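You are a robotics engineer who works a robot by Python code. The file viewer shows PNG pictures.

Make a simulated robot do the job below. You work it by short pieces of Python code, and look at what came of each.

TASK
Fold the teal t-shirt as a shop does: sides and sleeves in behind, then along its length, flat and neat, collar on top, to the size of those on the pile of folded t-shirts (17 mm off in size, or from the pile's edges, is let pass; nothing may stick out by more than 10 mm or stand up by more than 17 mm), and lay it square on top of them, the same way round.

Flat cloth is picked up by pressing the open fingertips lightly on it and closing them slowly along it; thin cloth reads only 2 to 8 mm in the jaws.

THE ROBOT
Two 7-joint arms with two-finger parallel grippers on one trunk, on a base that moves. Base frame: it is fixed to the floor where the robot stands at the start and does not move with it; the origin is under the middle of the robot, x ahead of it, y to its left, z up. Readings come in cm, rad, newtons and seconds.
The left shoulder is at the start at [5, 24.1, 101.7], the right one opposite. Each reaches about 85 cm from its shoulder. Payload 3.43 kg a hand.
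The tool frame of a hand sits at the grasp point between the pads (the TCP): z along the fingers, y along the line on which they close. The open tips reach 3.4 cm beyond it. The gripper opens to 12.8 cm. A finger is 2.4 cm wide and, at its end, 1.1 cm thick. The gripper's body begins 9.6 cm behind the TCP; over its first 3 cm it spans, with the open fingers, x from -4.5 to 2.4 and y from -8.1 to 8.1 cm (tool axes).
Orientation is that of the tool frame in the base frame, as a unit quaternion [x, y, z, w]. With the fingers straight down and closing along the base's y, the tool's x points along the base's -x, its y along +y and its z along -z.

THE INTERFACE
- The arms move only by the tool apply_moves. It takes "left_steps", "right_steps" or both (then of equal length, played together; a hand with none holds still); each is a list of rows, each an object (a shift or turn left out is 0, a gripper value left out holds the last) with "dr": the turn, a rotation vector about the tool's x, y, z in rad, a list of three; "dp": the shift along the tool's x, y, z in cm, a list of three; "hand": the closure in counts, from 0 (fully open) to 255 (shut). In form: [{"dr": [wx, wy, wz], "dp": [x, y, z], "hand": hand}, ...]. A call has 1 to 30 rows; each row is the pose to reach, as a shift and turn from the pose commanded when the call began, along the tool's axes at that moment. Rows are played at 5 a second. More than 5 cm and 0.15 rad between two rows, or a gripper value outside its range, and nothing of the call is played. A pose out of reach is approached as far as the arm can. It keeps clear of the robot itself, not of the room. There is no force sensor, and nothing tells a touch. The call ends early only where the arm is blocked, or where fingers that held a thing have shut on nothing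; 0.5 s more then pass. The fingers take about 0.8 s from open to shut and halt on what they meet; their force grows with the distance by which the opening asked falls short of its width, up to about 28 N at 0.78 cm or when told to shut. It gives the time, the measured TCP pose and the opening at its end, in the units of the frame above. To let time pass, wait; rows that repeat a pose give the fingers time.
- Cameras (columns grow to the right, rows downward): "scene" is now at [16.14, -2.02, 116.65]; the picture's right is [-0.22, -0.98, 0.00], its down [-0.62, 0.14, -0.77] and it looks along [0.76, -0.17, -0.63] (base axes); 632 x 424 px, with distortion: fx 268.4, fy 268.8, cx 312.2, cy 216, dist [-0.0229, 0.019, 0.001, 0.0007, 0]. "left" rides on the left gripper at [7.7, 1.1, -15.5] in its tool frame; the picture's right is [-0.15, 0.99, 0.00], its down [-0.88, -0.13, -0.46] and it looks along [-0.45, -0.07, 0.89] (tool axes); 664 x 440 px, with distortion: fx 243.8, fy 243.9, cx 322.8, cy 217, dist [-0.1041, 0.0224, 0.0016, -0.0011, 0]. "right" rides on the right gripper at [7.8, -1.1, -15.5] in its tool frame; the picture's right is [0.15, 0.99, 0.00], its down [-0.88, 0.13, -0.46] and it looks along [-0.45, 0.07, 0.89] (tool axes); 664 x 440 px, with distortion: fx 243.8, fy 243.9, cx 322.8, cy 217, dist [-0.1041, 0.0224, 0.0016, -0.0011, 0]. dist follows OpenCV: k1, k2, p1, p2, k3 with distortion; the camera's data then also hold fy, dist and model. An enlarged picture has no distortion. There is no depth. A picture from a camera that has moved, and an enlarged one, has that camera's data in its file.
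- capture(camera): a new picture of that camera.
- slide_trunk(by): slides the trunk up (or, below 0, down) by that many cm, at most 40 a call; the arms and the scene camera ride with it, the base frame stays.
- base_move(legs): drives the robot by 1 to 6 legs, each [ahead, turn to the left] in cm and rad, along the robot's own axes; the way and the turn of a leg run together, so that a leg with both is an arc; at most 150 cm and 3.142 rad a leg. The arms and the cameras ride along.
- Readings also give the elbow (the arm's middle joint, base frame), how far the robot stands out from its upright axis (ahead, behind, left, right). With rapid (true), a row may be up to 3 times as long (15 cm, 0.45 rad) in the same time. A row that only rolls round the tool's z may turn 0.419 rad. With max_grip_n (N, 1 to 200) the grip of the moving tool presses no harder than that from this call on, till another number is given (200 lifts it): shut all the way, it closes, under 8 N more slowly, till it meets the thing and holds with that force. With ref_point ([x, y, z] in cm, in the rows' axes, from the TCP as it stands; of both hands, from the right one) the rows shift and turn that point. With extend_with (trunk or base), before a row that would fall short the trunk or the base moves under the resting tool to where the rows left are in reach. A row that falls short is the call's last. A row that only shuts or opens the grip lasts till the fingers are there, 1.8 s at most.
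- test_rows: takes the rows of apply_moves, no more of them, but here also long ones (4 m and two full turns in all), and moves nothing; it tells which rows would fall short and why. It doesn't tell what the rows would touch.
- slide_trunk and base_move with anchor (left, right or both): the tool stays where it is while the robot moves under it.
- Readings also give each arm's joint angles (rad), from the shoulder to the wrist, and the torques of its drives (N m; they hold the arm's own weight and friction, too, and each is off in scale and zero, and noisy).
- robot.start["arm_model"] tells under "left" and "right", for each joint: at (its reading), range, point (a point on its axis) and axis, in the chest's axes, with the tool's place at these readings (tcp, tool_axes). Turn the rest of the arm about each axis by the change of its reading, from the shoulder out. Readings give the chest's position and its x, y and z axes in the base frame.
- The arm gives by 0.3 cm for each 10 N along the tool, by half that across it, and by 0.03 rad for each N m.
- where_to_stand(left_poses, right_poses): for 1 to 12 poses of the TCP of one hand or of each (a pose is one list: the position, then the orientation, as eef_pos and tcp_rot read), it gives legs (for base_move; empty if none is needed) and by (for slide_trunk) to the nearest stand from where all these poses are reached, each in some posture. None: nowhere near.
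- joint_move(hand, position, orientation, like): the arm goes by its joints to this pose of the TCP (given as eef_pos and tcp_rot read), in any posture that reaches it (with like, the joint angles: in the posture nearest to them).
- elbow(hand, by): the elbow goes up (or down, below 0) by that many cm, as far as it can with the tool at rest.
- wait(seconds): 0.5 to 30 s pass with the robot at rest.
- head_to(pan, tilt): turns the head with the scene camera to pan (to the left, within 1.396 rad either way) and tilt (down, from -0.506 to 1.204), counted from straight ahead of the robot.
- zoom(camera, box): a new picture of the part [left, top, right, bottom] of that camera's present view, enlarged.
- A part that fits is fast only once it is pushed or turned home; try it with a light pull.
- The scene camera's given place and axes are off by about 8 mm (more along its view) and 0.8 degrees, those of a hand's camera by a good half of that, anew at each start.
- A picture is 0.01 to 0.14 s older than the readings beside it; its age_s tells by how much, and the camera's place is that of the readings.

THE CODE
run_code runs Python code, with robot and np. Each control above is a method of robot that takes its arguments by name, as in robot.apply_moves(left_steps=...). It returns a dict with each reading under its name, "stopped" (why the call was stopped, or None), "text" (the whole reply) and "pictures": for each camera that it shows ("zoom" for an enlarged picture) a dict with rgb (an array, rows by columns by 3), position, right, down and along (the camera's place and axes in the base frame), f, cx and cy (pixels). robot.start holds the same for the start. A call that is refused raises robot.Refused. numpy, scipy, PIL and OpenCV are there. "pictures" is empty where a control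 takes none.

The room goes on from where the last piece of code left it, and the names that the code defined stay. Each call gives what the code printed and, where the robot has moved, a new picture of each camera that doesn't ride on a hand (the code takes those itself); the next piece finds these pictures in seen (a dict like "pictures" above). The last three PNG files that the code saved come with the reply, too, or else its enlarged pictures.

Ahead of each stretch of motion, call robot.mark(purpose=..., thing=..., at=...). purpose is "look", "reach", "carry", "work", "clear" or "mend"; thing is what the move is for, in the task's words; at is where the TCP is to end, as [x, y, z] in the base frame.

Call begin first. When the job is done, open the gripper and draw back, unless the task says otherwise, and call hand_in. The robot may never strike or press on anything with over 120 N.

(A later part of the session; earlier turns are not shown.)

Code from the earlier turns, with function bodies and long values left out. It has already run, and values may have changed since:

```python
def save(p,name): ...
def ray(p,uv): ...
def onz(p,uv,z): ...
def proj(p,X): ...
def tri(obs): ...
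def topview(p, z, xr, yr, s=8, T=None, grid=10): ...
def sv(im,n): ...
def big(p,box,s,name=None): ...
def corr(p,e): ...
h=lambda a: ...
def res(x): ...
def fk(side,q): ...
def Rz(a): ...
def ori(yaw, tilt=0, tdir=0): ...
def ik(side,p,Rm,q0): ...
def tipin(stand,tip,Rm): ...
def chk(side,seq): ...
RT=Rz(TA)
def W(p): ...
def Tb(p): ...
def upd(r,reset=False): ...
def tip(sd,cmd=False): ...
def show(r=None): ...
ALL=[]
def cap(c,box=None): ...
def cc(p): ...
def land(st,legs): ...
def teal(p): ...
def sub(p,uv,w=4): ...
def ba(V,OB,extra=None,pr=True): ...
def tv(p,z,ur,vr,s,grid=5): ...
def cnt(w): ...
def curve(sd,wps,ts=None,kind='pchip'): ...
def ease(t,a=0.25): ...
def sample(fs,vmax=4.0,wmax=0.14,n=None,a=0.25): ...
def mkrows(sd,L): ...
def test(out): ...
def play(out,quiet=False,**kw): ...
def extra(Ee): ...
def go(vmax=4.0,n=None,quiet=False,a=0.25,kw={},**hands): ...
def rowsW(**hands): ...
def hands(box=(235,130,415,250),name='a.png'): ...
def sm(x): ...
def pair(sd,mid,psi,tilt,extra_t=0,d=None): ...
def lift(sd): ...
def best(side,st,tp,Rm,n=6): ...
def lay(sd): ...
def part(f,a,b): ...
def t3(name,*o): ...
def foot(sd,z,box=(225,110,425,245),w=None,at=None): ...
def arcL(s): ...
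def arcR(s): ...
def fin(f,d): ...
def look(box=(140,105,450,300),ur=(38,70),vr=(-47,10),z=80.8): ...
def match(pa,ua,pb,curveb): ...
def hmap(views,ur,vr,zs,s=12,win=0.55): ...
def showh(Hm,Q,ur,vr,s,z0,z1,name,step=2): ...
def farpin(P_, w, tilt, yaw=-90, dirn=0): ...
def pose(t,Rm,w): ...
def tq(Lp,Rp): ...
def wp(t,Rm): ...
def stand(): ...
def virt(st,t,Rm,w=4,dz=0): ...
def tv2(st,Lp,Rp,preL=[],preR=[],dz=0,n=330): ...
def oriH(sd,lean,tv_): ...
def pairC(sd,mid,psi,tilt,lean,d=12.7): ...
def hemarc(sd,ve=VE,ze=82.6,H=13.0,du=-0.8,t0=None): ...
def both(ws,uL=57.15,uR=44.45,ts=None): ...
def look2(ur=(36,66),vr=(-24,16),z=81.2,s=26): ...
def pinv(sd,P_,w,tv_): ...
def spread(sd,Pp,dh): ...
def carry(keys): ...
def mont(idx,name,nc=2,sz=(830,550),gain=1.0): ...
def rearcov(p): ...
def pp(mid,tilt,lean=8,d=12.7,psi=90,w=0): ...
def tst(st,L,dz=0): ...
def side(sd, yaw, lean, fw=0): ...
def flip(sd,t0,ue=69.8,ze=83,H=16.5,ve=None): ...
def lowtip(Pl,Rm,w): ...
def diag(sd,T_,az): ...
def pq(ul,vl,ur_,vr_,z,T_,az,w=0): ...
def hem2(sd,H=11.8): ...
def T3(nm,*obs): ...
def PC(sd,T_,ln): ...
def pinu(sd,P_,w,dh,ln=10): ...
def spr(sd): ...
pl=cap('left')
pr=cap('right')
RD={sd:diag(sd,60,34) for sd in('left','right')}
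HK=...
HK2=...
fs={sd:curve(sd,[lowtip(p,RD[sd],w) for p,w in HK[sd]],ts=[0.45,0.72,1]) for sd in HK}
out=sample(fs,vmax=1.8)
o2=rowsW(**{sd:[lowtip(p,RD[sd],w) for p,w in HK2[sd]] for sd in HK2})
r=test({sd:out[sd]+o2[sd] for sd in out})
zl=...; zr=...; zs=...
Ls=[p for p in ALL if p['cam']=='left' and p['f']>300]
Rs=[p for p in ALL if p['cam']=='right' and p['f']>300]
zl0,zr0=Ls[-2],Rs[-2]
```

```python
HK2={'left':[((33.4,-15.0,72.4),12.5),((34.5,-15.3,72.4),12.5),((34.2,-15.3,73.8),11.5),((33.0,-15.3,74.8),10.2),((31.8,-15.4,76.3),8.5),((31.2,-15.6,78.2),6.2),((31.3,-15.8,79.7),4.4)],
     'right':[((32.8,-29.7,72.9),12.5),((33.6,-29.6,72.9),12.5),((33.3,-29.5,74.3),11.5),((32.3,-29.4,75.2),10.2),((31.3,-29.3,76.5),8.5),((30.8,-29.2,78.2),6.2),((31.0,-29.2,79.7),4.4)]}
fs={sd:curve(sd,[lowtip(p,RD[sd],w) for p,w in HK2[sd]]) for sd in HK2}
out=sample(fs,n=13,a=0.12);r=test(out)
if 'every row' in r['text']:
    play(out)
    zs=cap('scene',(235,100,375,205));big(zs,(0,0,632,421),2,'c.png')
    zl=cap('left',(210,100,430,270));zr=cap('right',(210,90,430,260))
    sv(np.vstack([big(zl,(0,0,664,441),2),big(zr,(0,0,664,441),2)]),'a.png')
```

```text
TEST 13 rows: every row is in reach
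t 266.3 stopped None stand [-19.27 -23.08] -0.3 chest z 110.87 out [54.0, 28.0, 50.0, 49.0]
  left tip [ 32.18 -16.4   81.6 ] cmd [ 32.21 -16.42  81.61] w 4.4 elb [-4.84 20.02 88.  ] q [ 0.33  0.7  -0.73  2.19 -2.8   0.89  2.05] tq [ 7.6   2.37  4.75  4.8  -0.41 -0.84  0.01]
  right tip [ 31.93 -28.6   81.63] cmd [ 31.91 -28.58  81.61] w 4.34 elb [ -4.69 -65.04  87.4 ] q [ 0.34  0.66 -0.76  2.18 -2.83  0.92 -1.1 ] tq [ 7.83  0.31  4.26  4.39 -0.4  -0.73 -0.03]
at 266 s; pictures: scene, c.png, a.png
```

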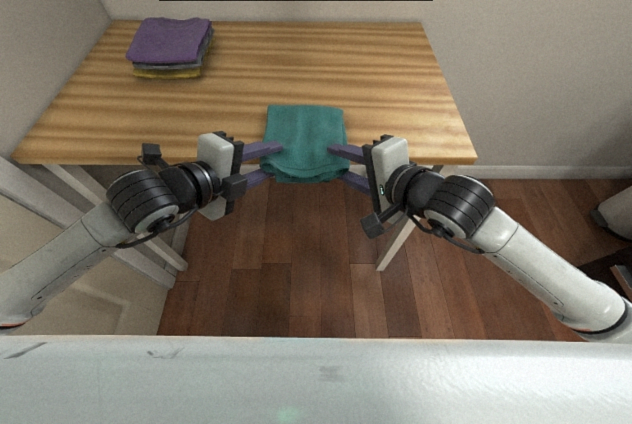

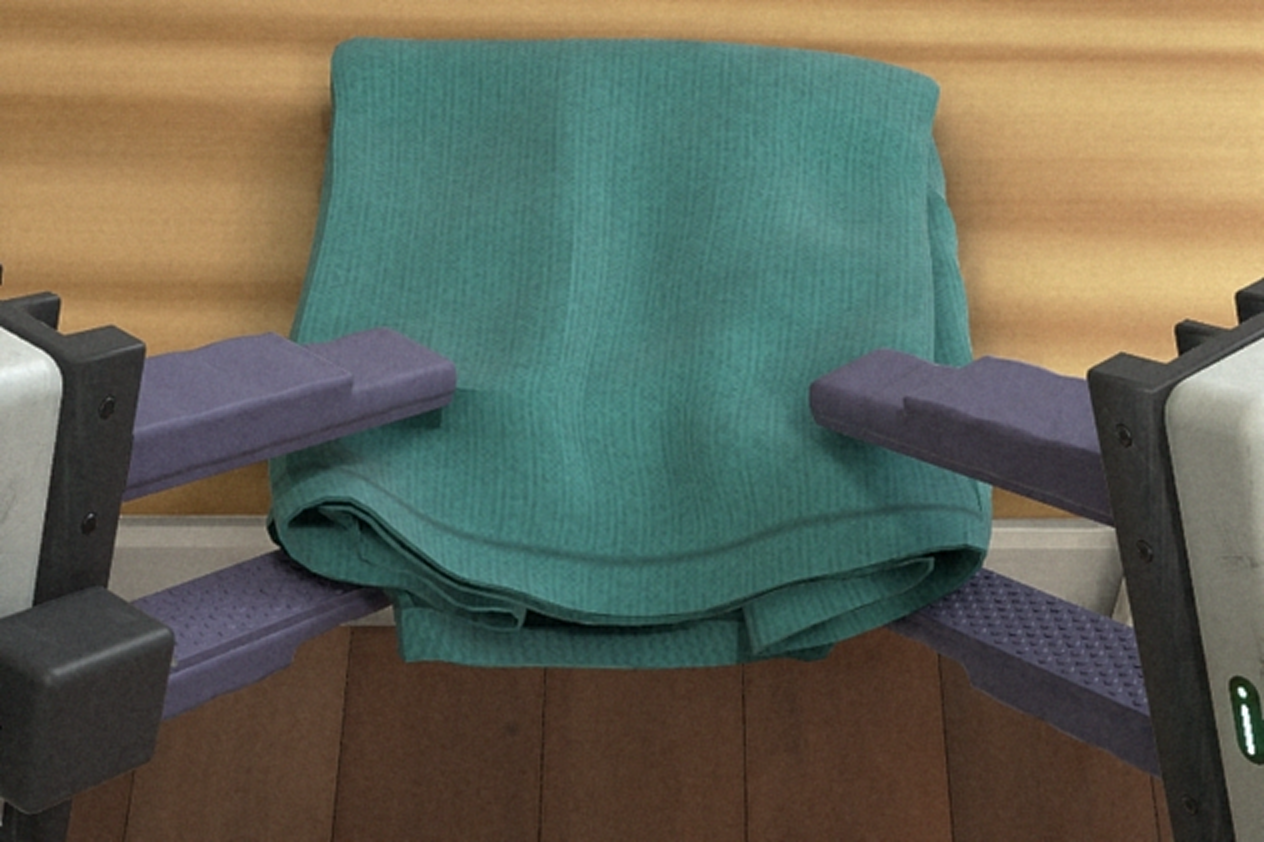

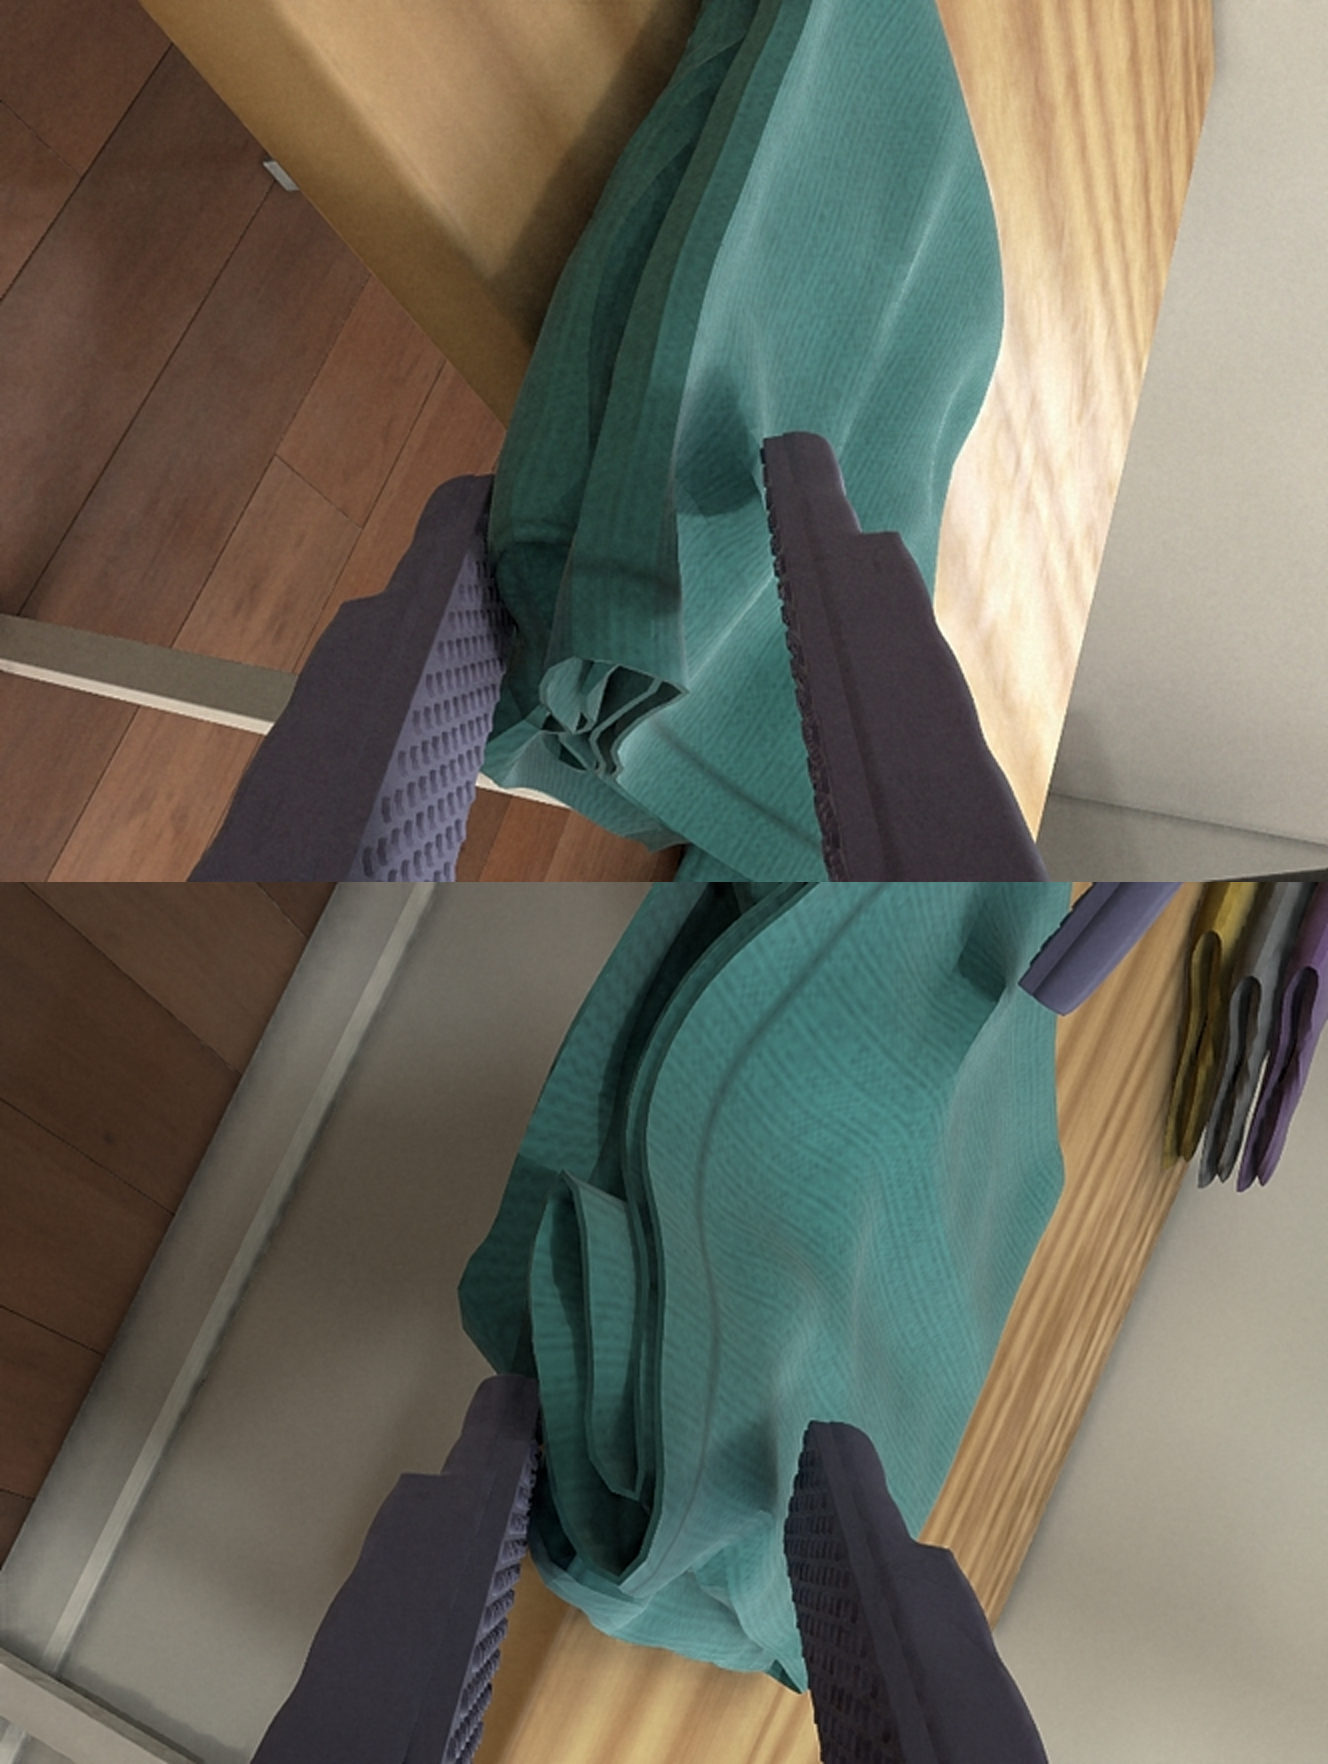

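```python
T3('hemL',(zs,h((320,497))),(zl,h((686,692))))
T3('tipL',(zs,h((405,661))),(zl,h((497,787))))
T3('tipR',(zs,h((828,658))),(zr,h((460,420))))
T3('hemR',(zs,h((983,546))),(zr,h((622,702))))
T3('flapRin',(zs,h((745,602))),(zr,h((637,325))))
o=Tb(cc(zl)['position']);d=RT.T@ray(cc(zl),h((498,541)))[0]
for v in(-13.3,-13.7,-14.1):print('shL',(o+d*(v-o[1])/d[1]).round(2))
o=Tb(cc(zr)['position']);d=RT.T@ray(cc(zr),h((533,680)))[0]
for v in(-31,-31.4):print('shR',(o+d*(v-o[1])/d[1]).round(2))
z1=cap('left',(270,170,370,250));z2=cap('right',(265,165,365,245))
sv(np.clip(np.vstack([big(z1,(0,0,664,441),2),big(z2,(0,0,664,441),2)])*1.4,0,255).astype(np.uint8),'a.png')
```

```text
hemL [ 28.9  -15.29  84.22] [0.11, 0.11]
tipL [ 27.21 -17.03  80.34] [0.22, 0.22]
tipR [ 28.87 -27.72  78.33] [0.24, 0.24]
hemR [ 28.2  -30.96  83.34] [0.09, 0.09]
flapRin [ 28.83 -25.48  80.6 ] [0.2, 0.2]
shL [ 30.01 -13.3   81.64]
shL [ 30.22 -13.7   81.28]
shL [ 30.42 -14.1   80.93]
shR [ 38.13 -31.    76.65]
shR [ 22.02 -31.4   85.33]
at 266 s; pictures: a.png
```

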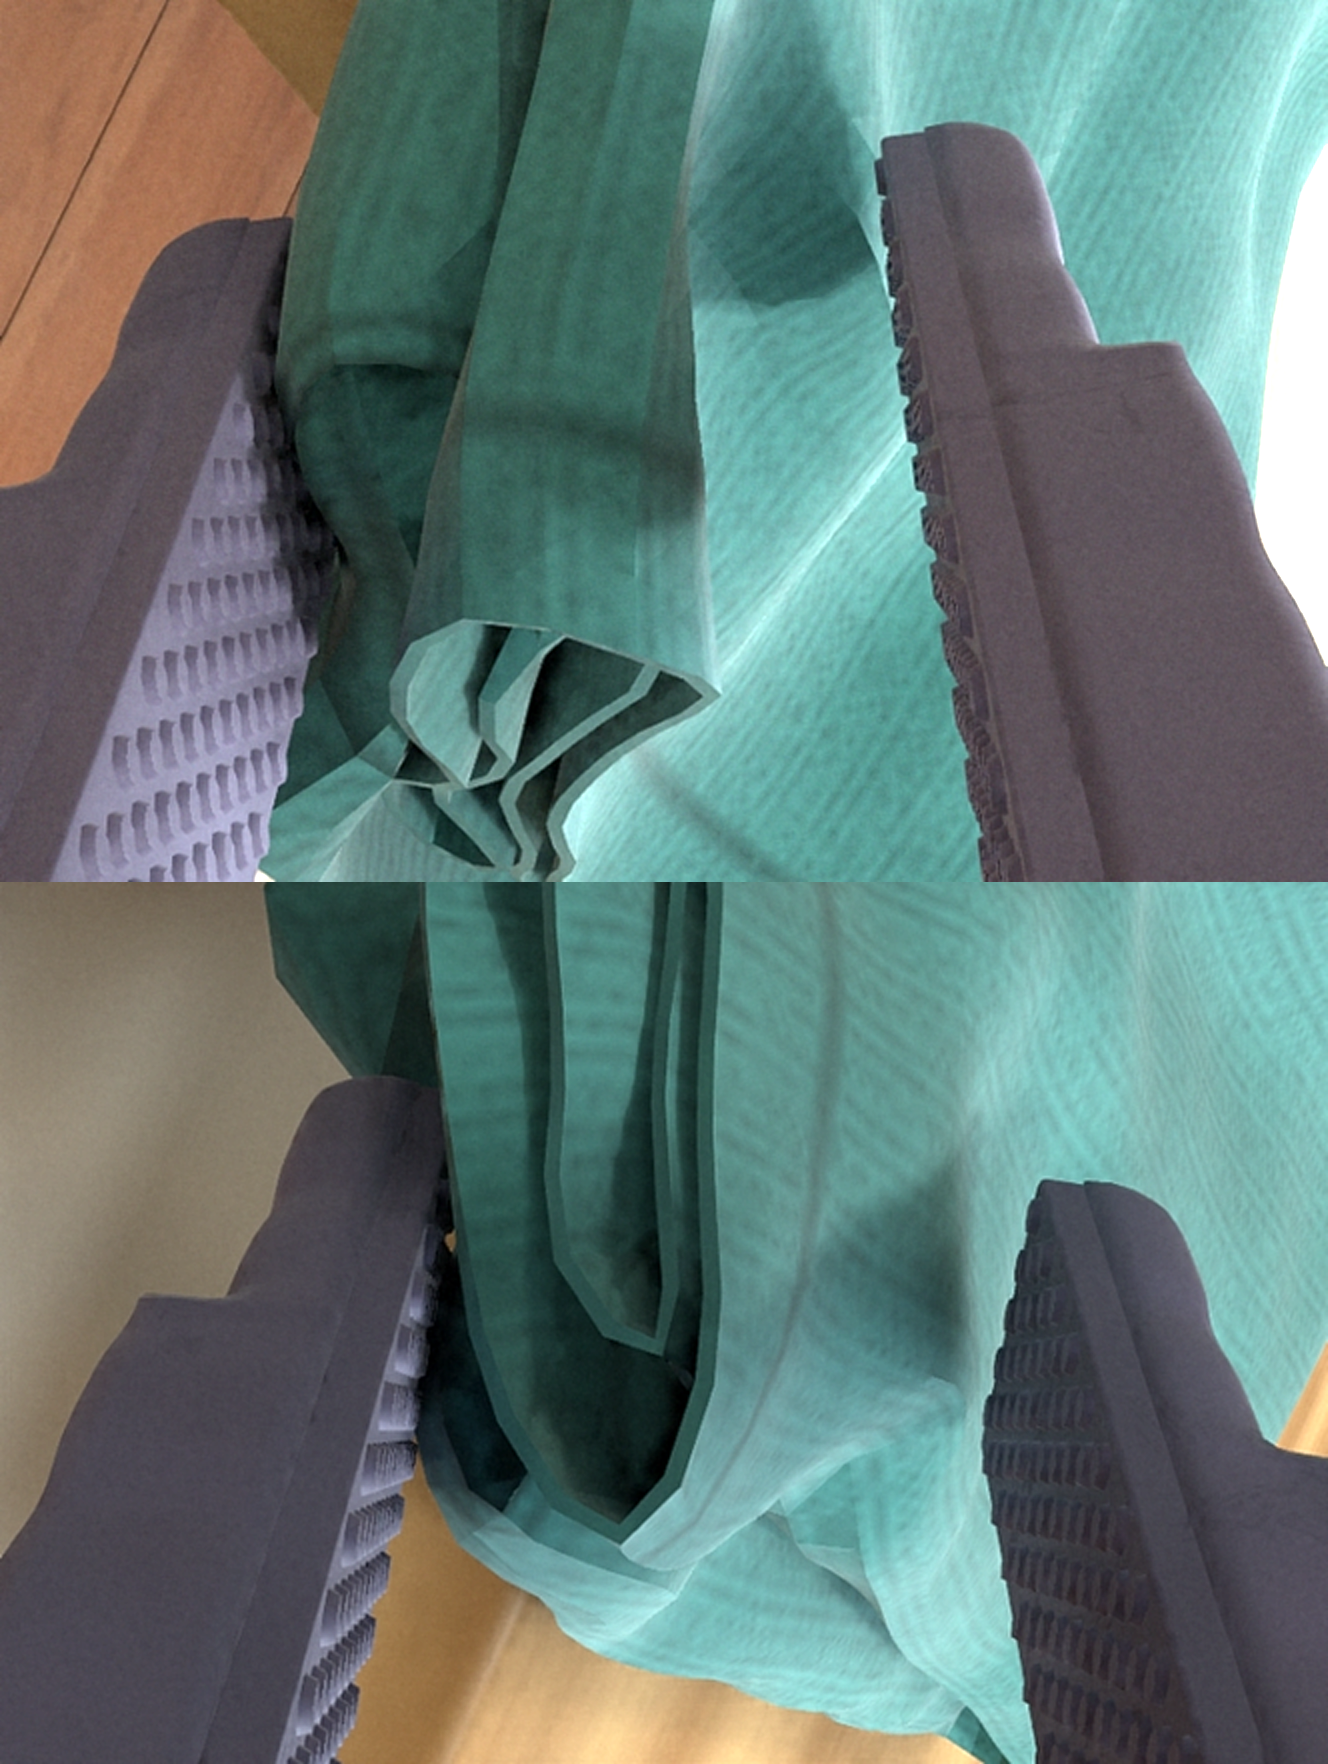

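```python
robot.mark(purpose='work',thing='hem of the teal t-shirt, set it back',at=list(W((28,-22.5,81))))
HK3={'left':[((30.4,-15.0,78.4),5),((28.8,-14.3,77.2),5.2)],'right':[((30.1,-29.9,78.3),5),((28.6,-30.7,76.8),5.2)]}
fs={sd:curve(sd,[lowtip(p,RD[sd],w) for p,w in HK3[sd]]) for sd in HK3}
out=sample(fs,n=6);r=test(out)
if 'every row' in r['text']:
    play(out)
    zs=cap('scene',(235,100,375,205));big(zs,(0,0,632,421),2,'c.png')
    zl=cap('left',(210,100,430,270));zr=cap('right',(210,90,430,260))
    sv(np.vstack([big(zl,(0,0,664,441),2),big(zr,(0,0,664,441),2)]),'a.png')
```

```text
TEST 6 rows: every row is in reach
t 268.1 stopped None stand [-19.27 -23.08] -0.3 chest z 110.9 out [51.0, 28.0, 52.0, 50.0]
  left tip [ 29.83 -15.02  79.41] cmd [ 29.88 -15.03  79.45] w 4.99 elb [-7.94 21.43 88.2 ] q [ 0.2   0.76 -0.71  2.22 -2.86  0.81  2.06] tq [ 7.16  3.21  4.74  4.8  -0.24 -0.8  -0.05]
  right tip [ 29.72 -29.99  79.06] cmd [ 29.68 -29.97  79.05] w 5.05 elb [ -8.74 -65.4   86.5 ] q [ 0.17  0.67 -0.68  2.21 -2.86  0.84 -1.16] tq [ 6.51  0.66  3.82  4.88 -0.29 -0.73  0.  ]
at 269 s; pictures: scene, c.png, a.png
```

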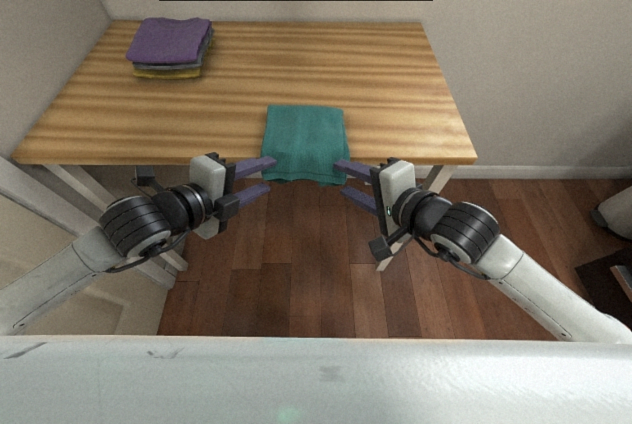

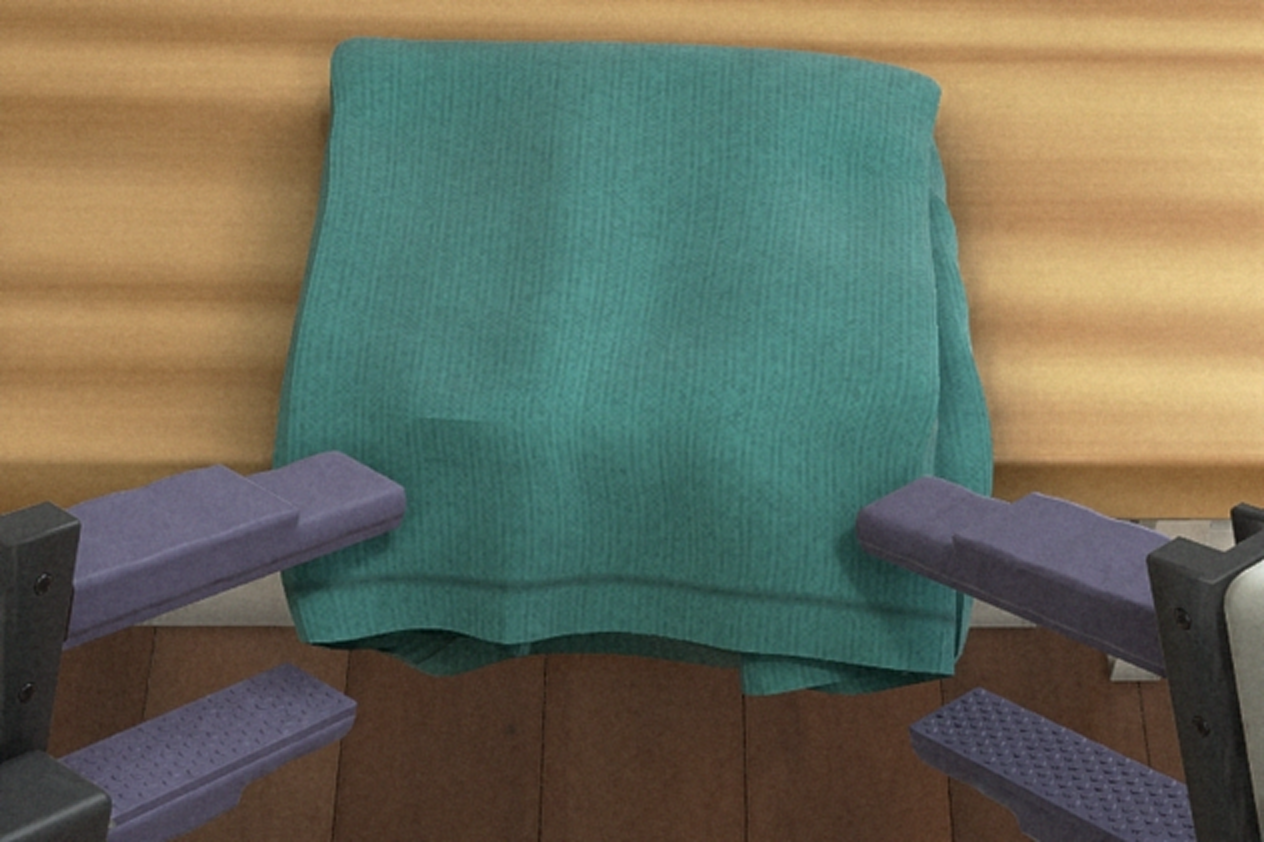

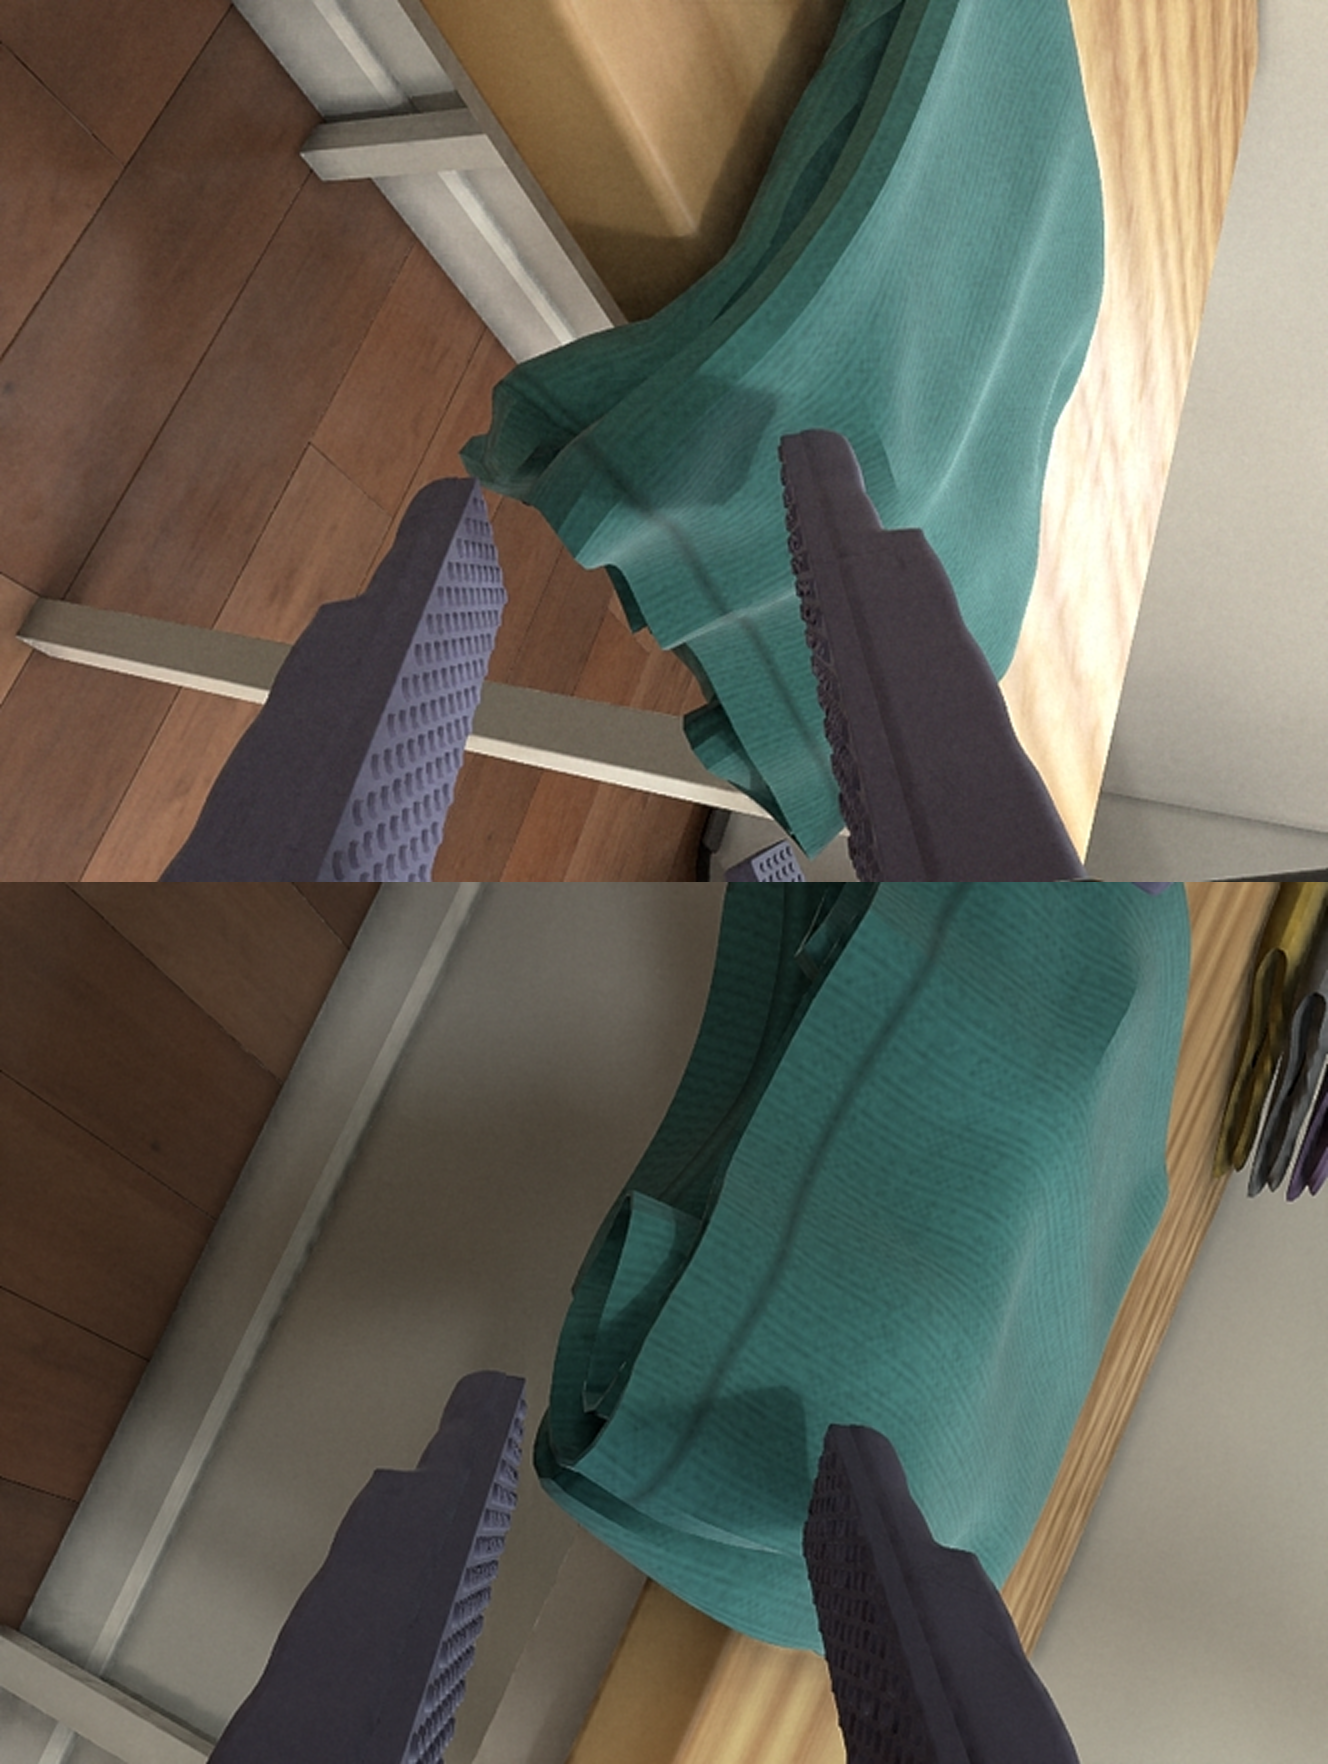

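```python
HK4={'left':[((29.4,-14.7,76.7),6.6),((30.4,-15.3,76.7),6.8),((30.4,-15.4,78),6),((30.5,-15.5,79.4),5),((30.9,-15.8,80.7),4)],'right':[((29.0,-30.5,75.8),6.6),((29.9,-30.0,75.7),6.8),((29.9,-29.9,77.3),6),((30.0,-29.7,79),5),((30.6,-29.4,80.5),4)]}
fs={sd:curve(sd,[lowtip(p,RD[sd],w) for p,w in HK4[sd]]) for sd in HK4}
out=sample(fs,n=10,a=0.12);r=test(out)
if 'every row' in r['text']:
    play(out)
    zs=cap('scene',(235,100,375,205));big(zs,(0,0,632,421),2,'c.png')
    zl=cap('left',(210,100,430,270));zr=cap('right',(210,90,430,260))
    sv(np.vstack([big(zl,(0,0,664,441),2),big(zr,(0,0,664,441),2)]),'a.png')
```

```text
TEST 10 rows: every row is in reach
t 272.6 stopped None stand [-19.27 -23.08] -0.3 chest z 110.89 out [53.0, 28.0, 50.0, 48.0]
  left tip [ 31.72 -16.38  82.43] cmd [ 31.73 -16.36  82.43] w 3.91 elb [-4.8  20.12 88.2 ] q [ 0.33  0.7  -0.72  2.22 -2.79  0.92  2.05] tq [ 7.46  2.42  4.59  4.73 -0.41 -0.92 -0.03]
  right tip [ 31.41 -28.86  82.25] cmd [ 31.43 -28.84  82.23] w 3.94 elb [ -5.77 -64.26  86.5 ] q [ 0.29  0.62 -0.68  2.21 -2.8   0.96 -1.17] tq [ 7.6   0.95  4.27  4.57 -0.28 -0.82 -0.01]
at 273 s; pictures: scene, c.png, a.png
```

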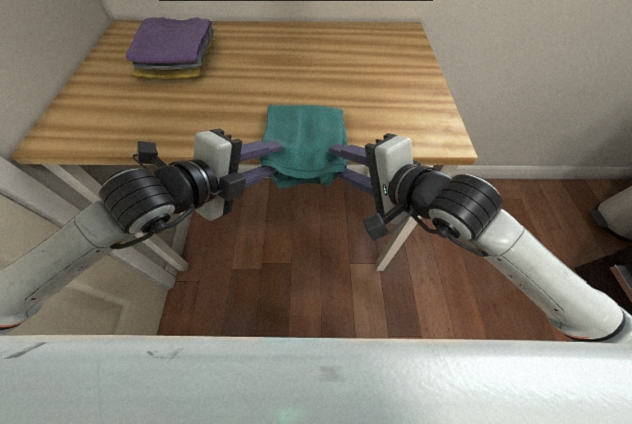

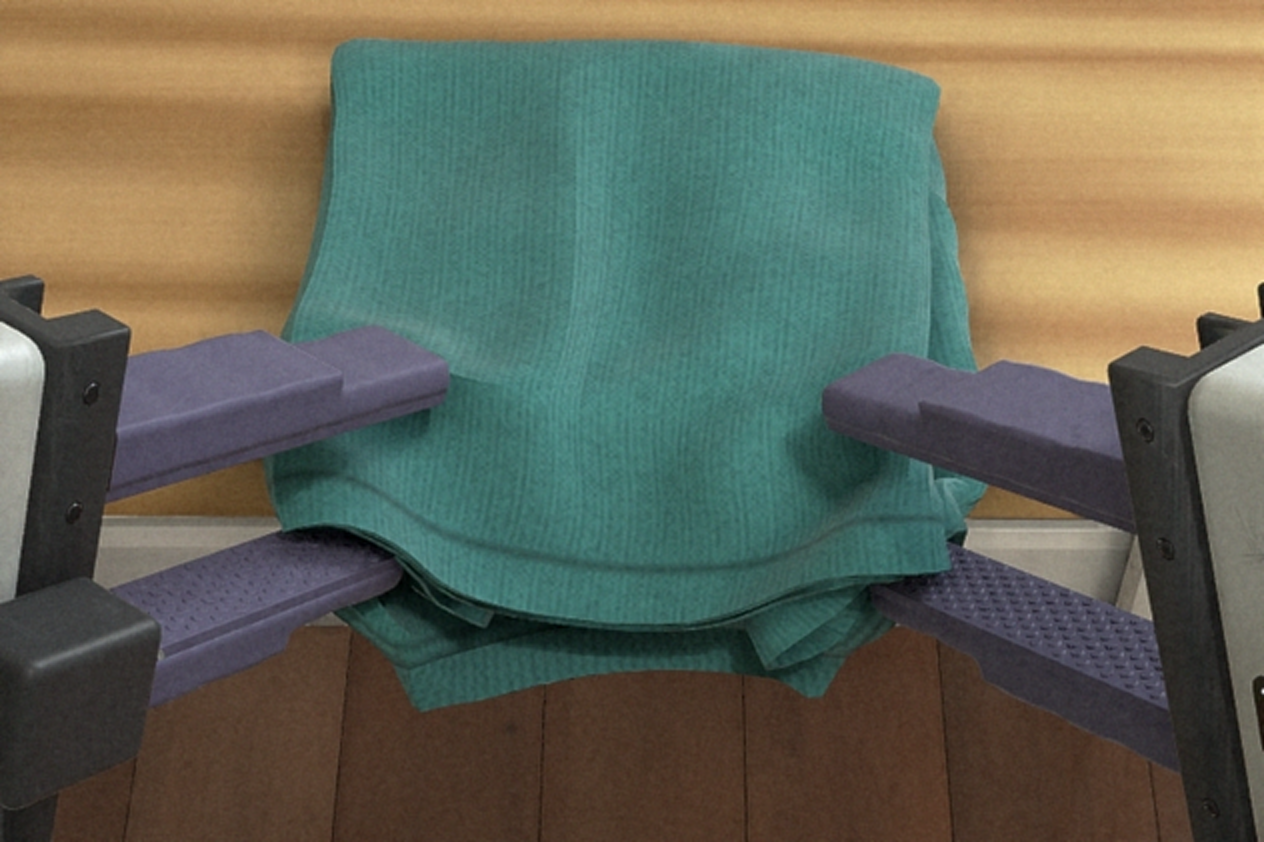

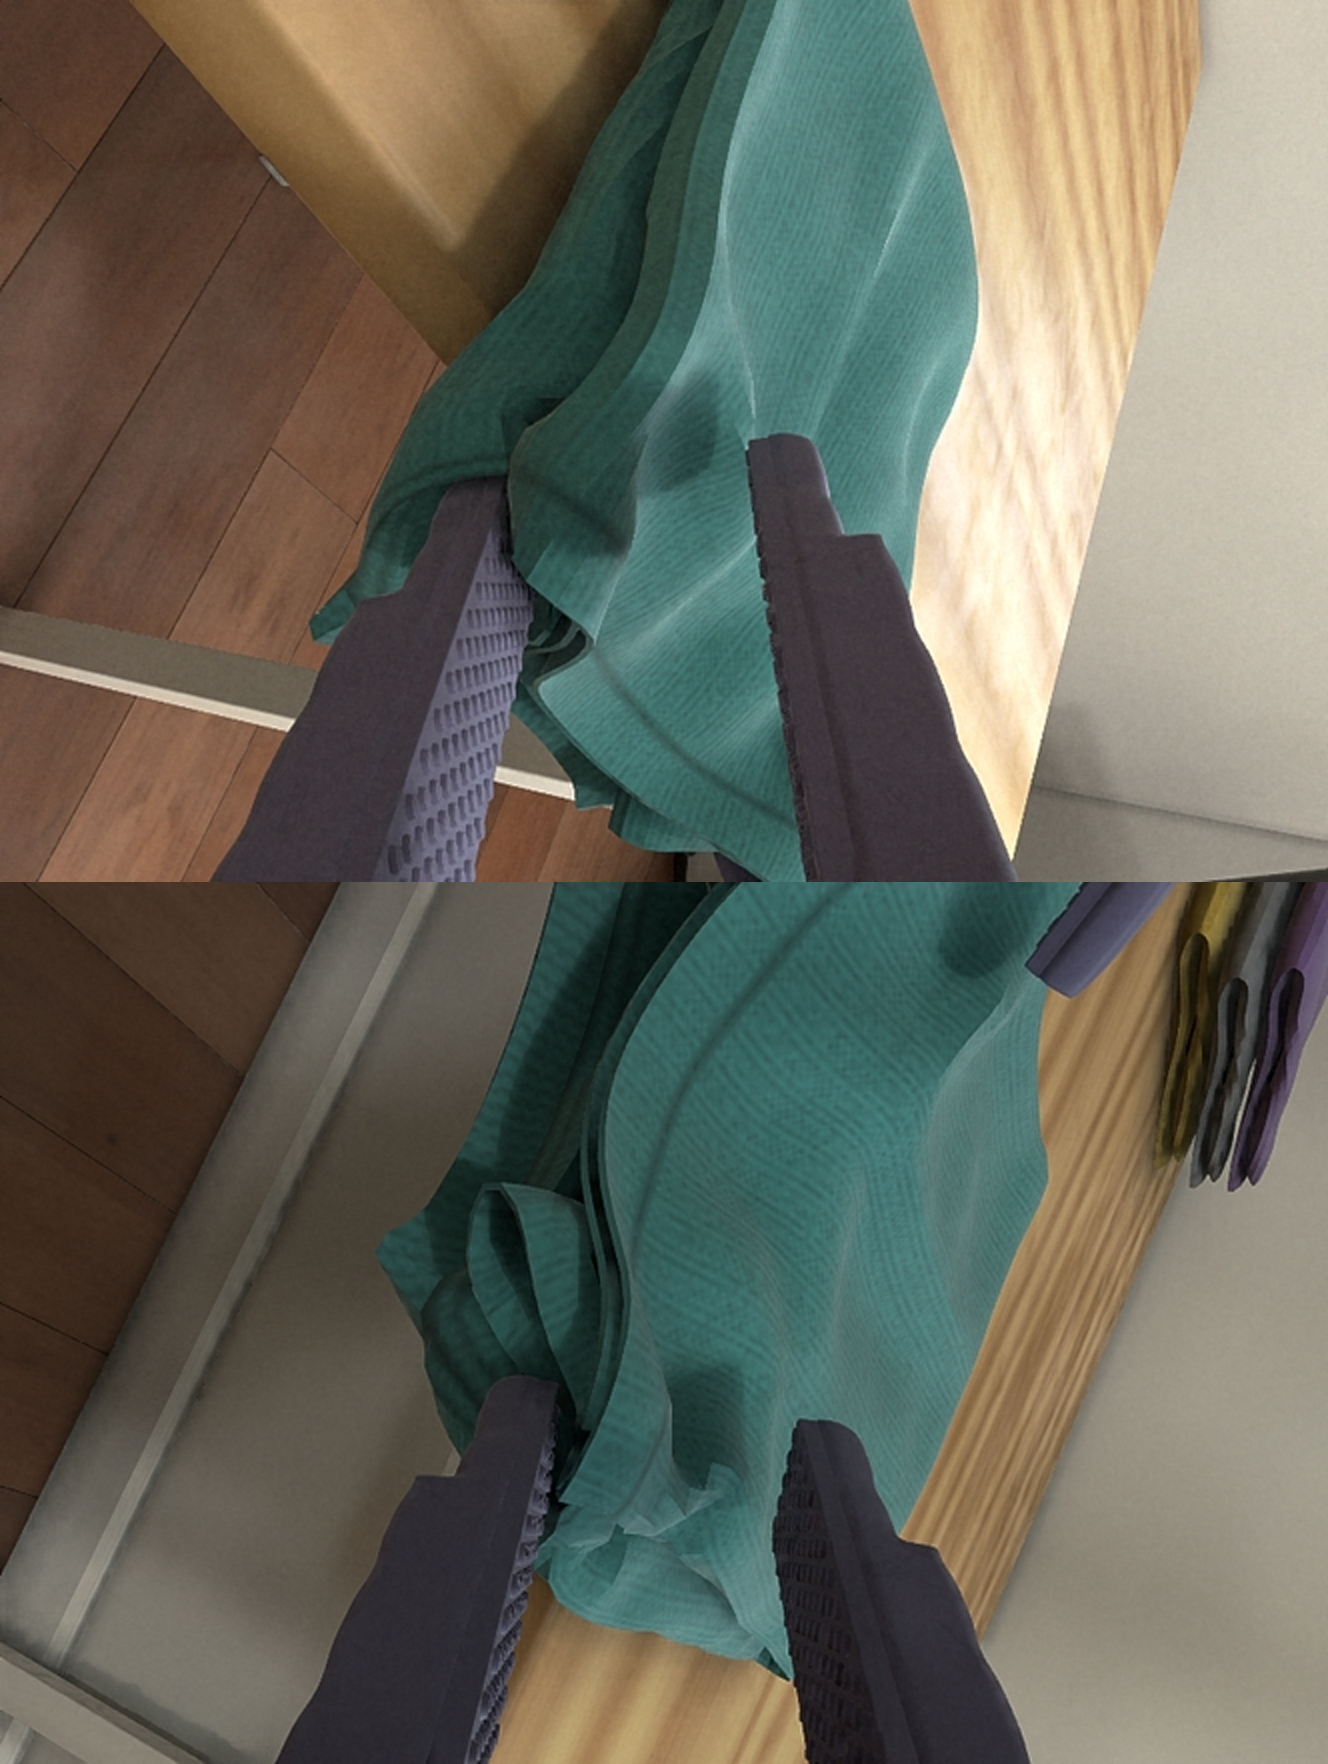

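```python
z1=cap('left',(255,165,365,245));z2=cap('right',(255,165,365,245))
sv(np.clip(np.vstack([big(z1,(0,0,664,441),2),big(z2,(0,0,664,441),2)])*1.5,0,255).astype(np.uint8),'a.png')
z3=cap('scene',(315,150,365,190));z4=cap('scene',(250,150,300,190))
sv(np.clip(np.hstack([z4['rgb'],z3['rgb']])*1.4,0,255).astype(np.uint8),'c.png')
```

```text
at 273 s; pictures: a.png, c.png
```

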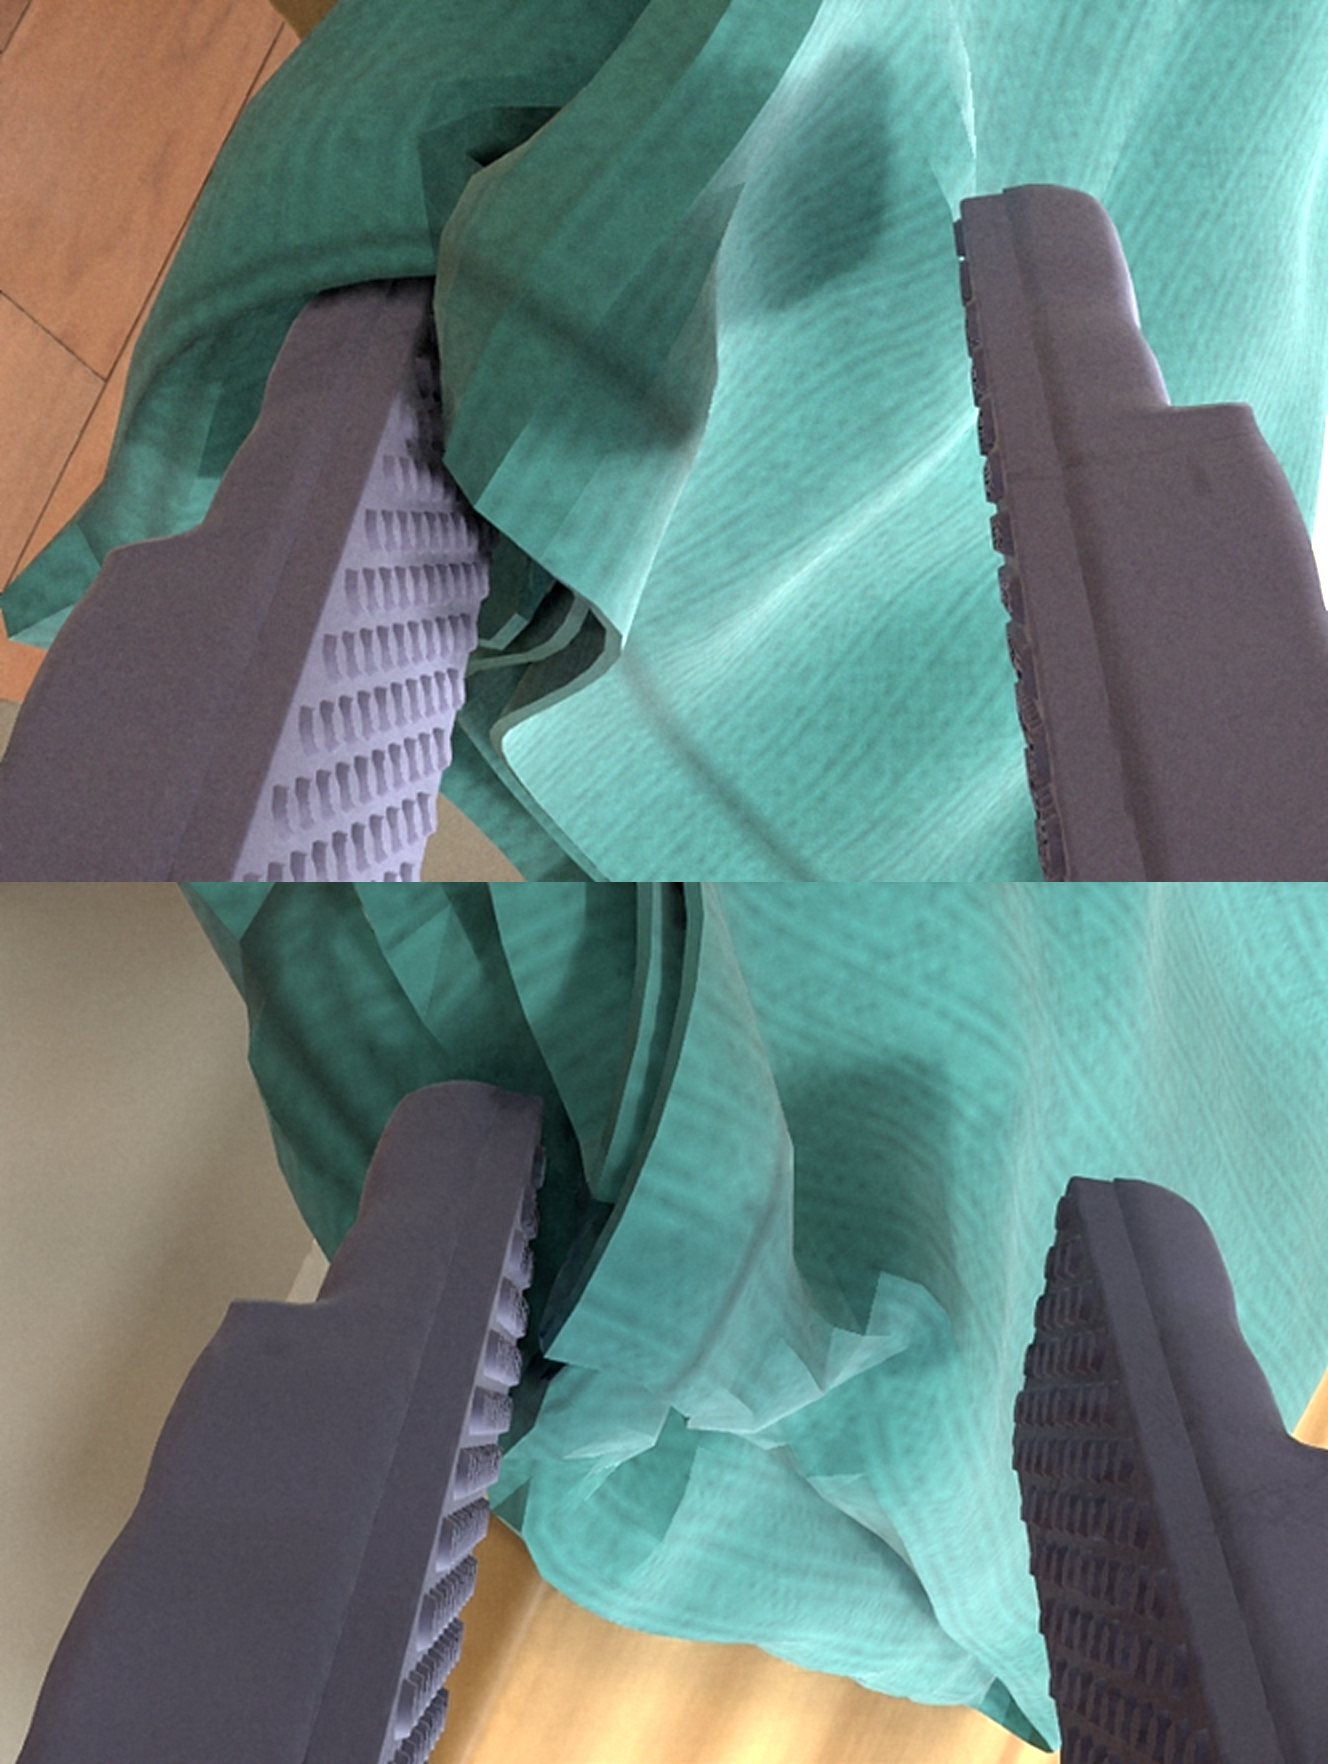

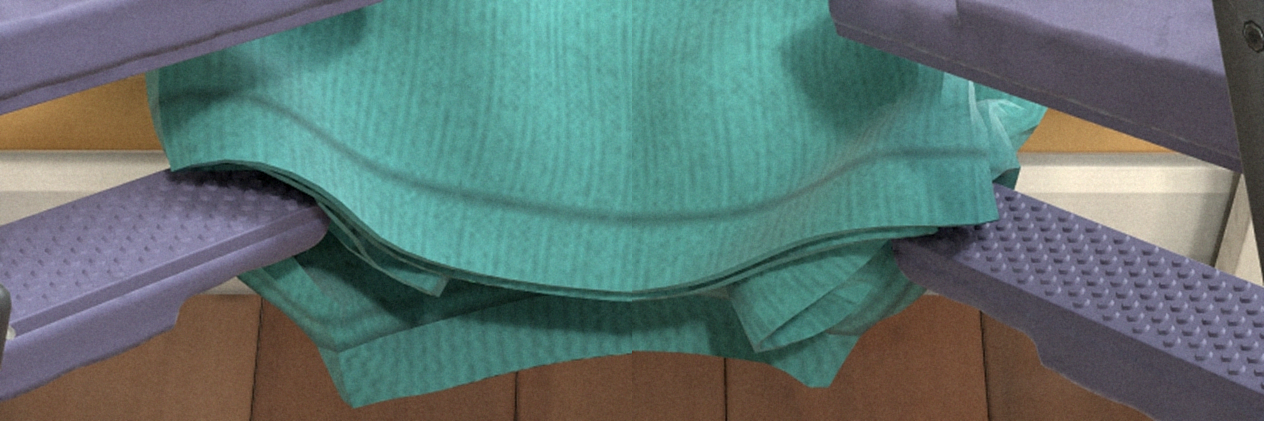

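```python
o=rowsW(left=[lowtip((30.6,-15.6,81.0),RD['left'],2.8),lowtip((30.3,-15.5,81.3),RD['left'],1.5),lowtip((30.3,-15.5,81.6),RD['left'],0),lowtip((30.3,-15.5,81.6),RD['left'],0)],
        right=[lowtip((30.2,-29.6,80.8),RD['right'],2.8),lowtip((29.9,-29.7,81.1),RD['right'],1.5),lowtip((29.9,-29.7,81.4),RD['right'],0),lowtip((29.9,-29.7,81.4),RD['right'],0)])
play(o)
out=sample({'left':curve('left',[((30.6,-15.4,86),RD['left'],0)]),'right':curve('right',[((30.2,-29.8,86),RD['right'],0)])},n=4)
play(out)
zs=cap('scene',(235,90,375,195));big(zs,(0,0,632,421),2,'c.png')
zl=cap('left',(190,100,430,270));zr=cap('right',(190,90,430,260))
sv(np.vstack([big(zl,(0,0,664,441),2),big(zr,(0,0,664,441),2)]),'a.png')
```

```text
t 273.9 stopped None stand [-19.27 -23.08] -0.3 chest z 110.89 out [51.0, 28.0, 51.0, 50.0]
  left tip [ 30.29 -15.49  81.63] cmd [ 30.3 -15.5  81.6] w 0.47 elb [-6.53 21.17 88.4 ] q [ 0.26  0.74 -0.7   2.25 -2.81  0.88  2.06] tq [ 7.01  3.3   4.57  4.32 -0.36 -0.79  0.  ]
  right tip [ 29.93 -29.75  81.38] cmd [ 29.9 -29.7  81.4] w 0.4 elb [ -7.53 -65.36  86.7 ] q [ 0.22  0.67 -0.67  2.25 -2.82  0.92 -1.15] tq [ 7.05  1.09  4.13  4.45 -0.28 -0.71 -0.04]
t 275.2 stopped None stand [-19.27 -23.08] -0.3 chest z 110.84 out [51.0, 28.0, 52.0, 50.0]
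  left tip [ 30.54 -15.42  86.01] cmd [ 30.6 -15.4  86. ] w 0.47 elb [-4.22 21.5  89.6 ] q [ 0.37  0.76 -0.68  2.32 -2.72  1.    2.08] tq [ 7.68  2.86  4.94  3.81 -0.55 -0.89 -0.04]
  right tip [ 30.22 -29.78  86.06] cmd [ 30.2 -29.8  86. ] w 0.4 elb [ -4.89 -65.5   87.7 ] q [ 0.33  0.67 -0.64  2.32 -2.73  1.06 -1.14] tq [ 6.81  1.02  4.25  3.85 -0.47 -0.87 -0.05]
at 275 s; pictures: scene, c.png, a.png
```

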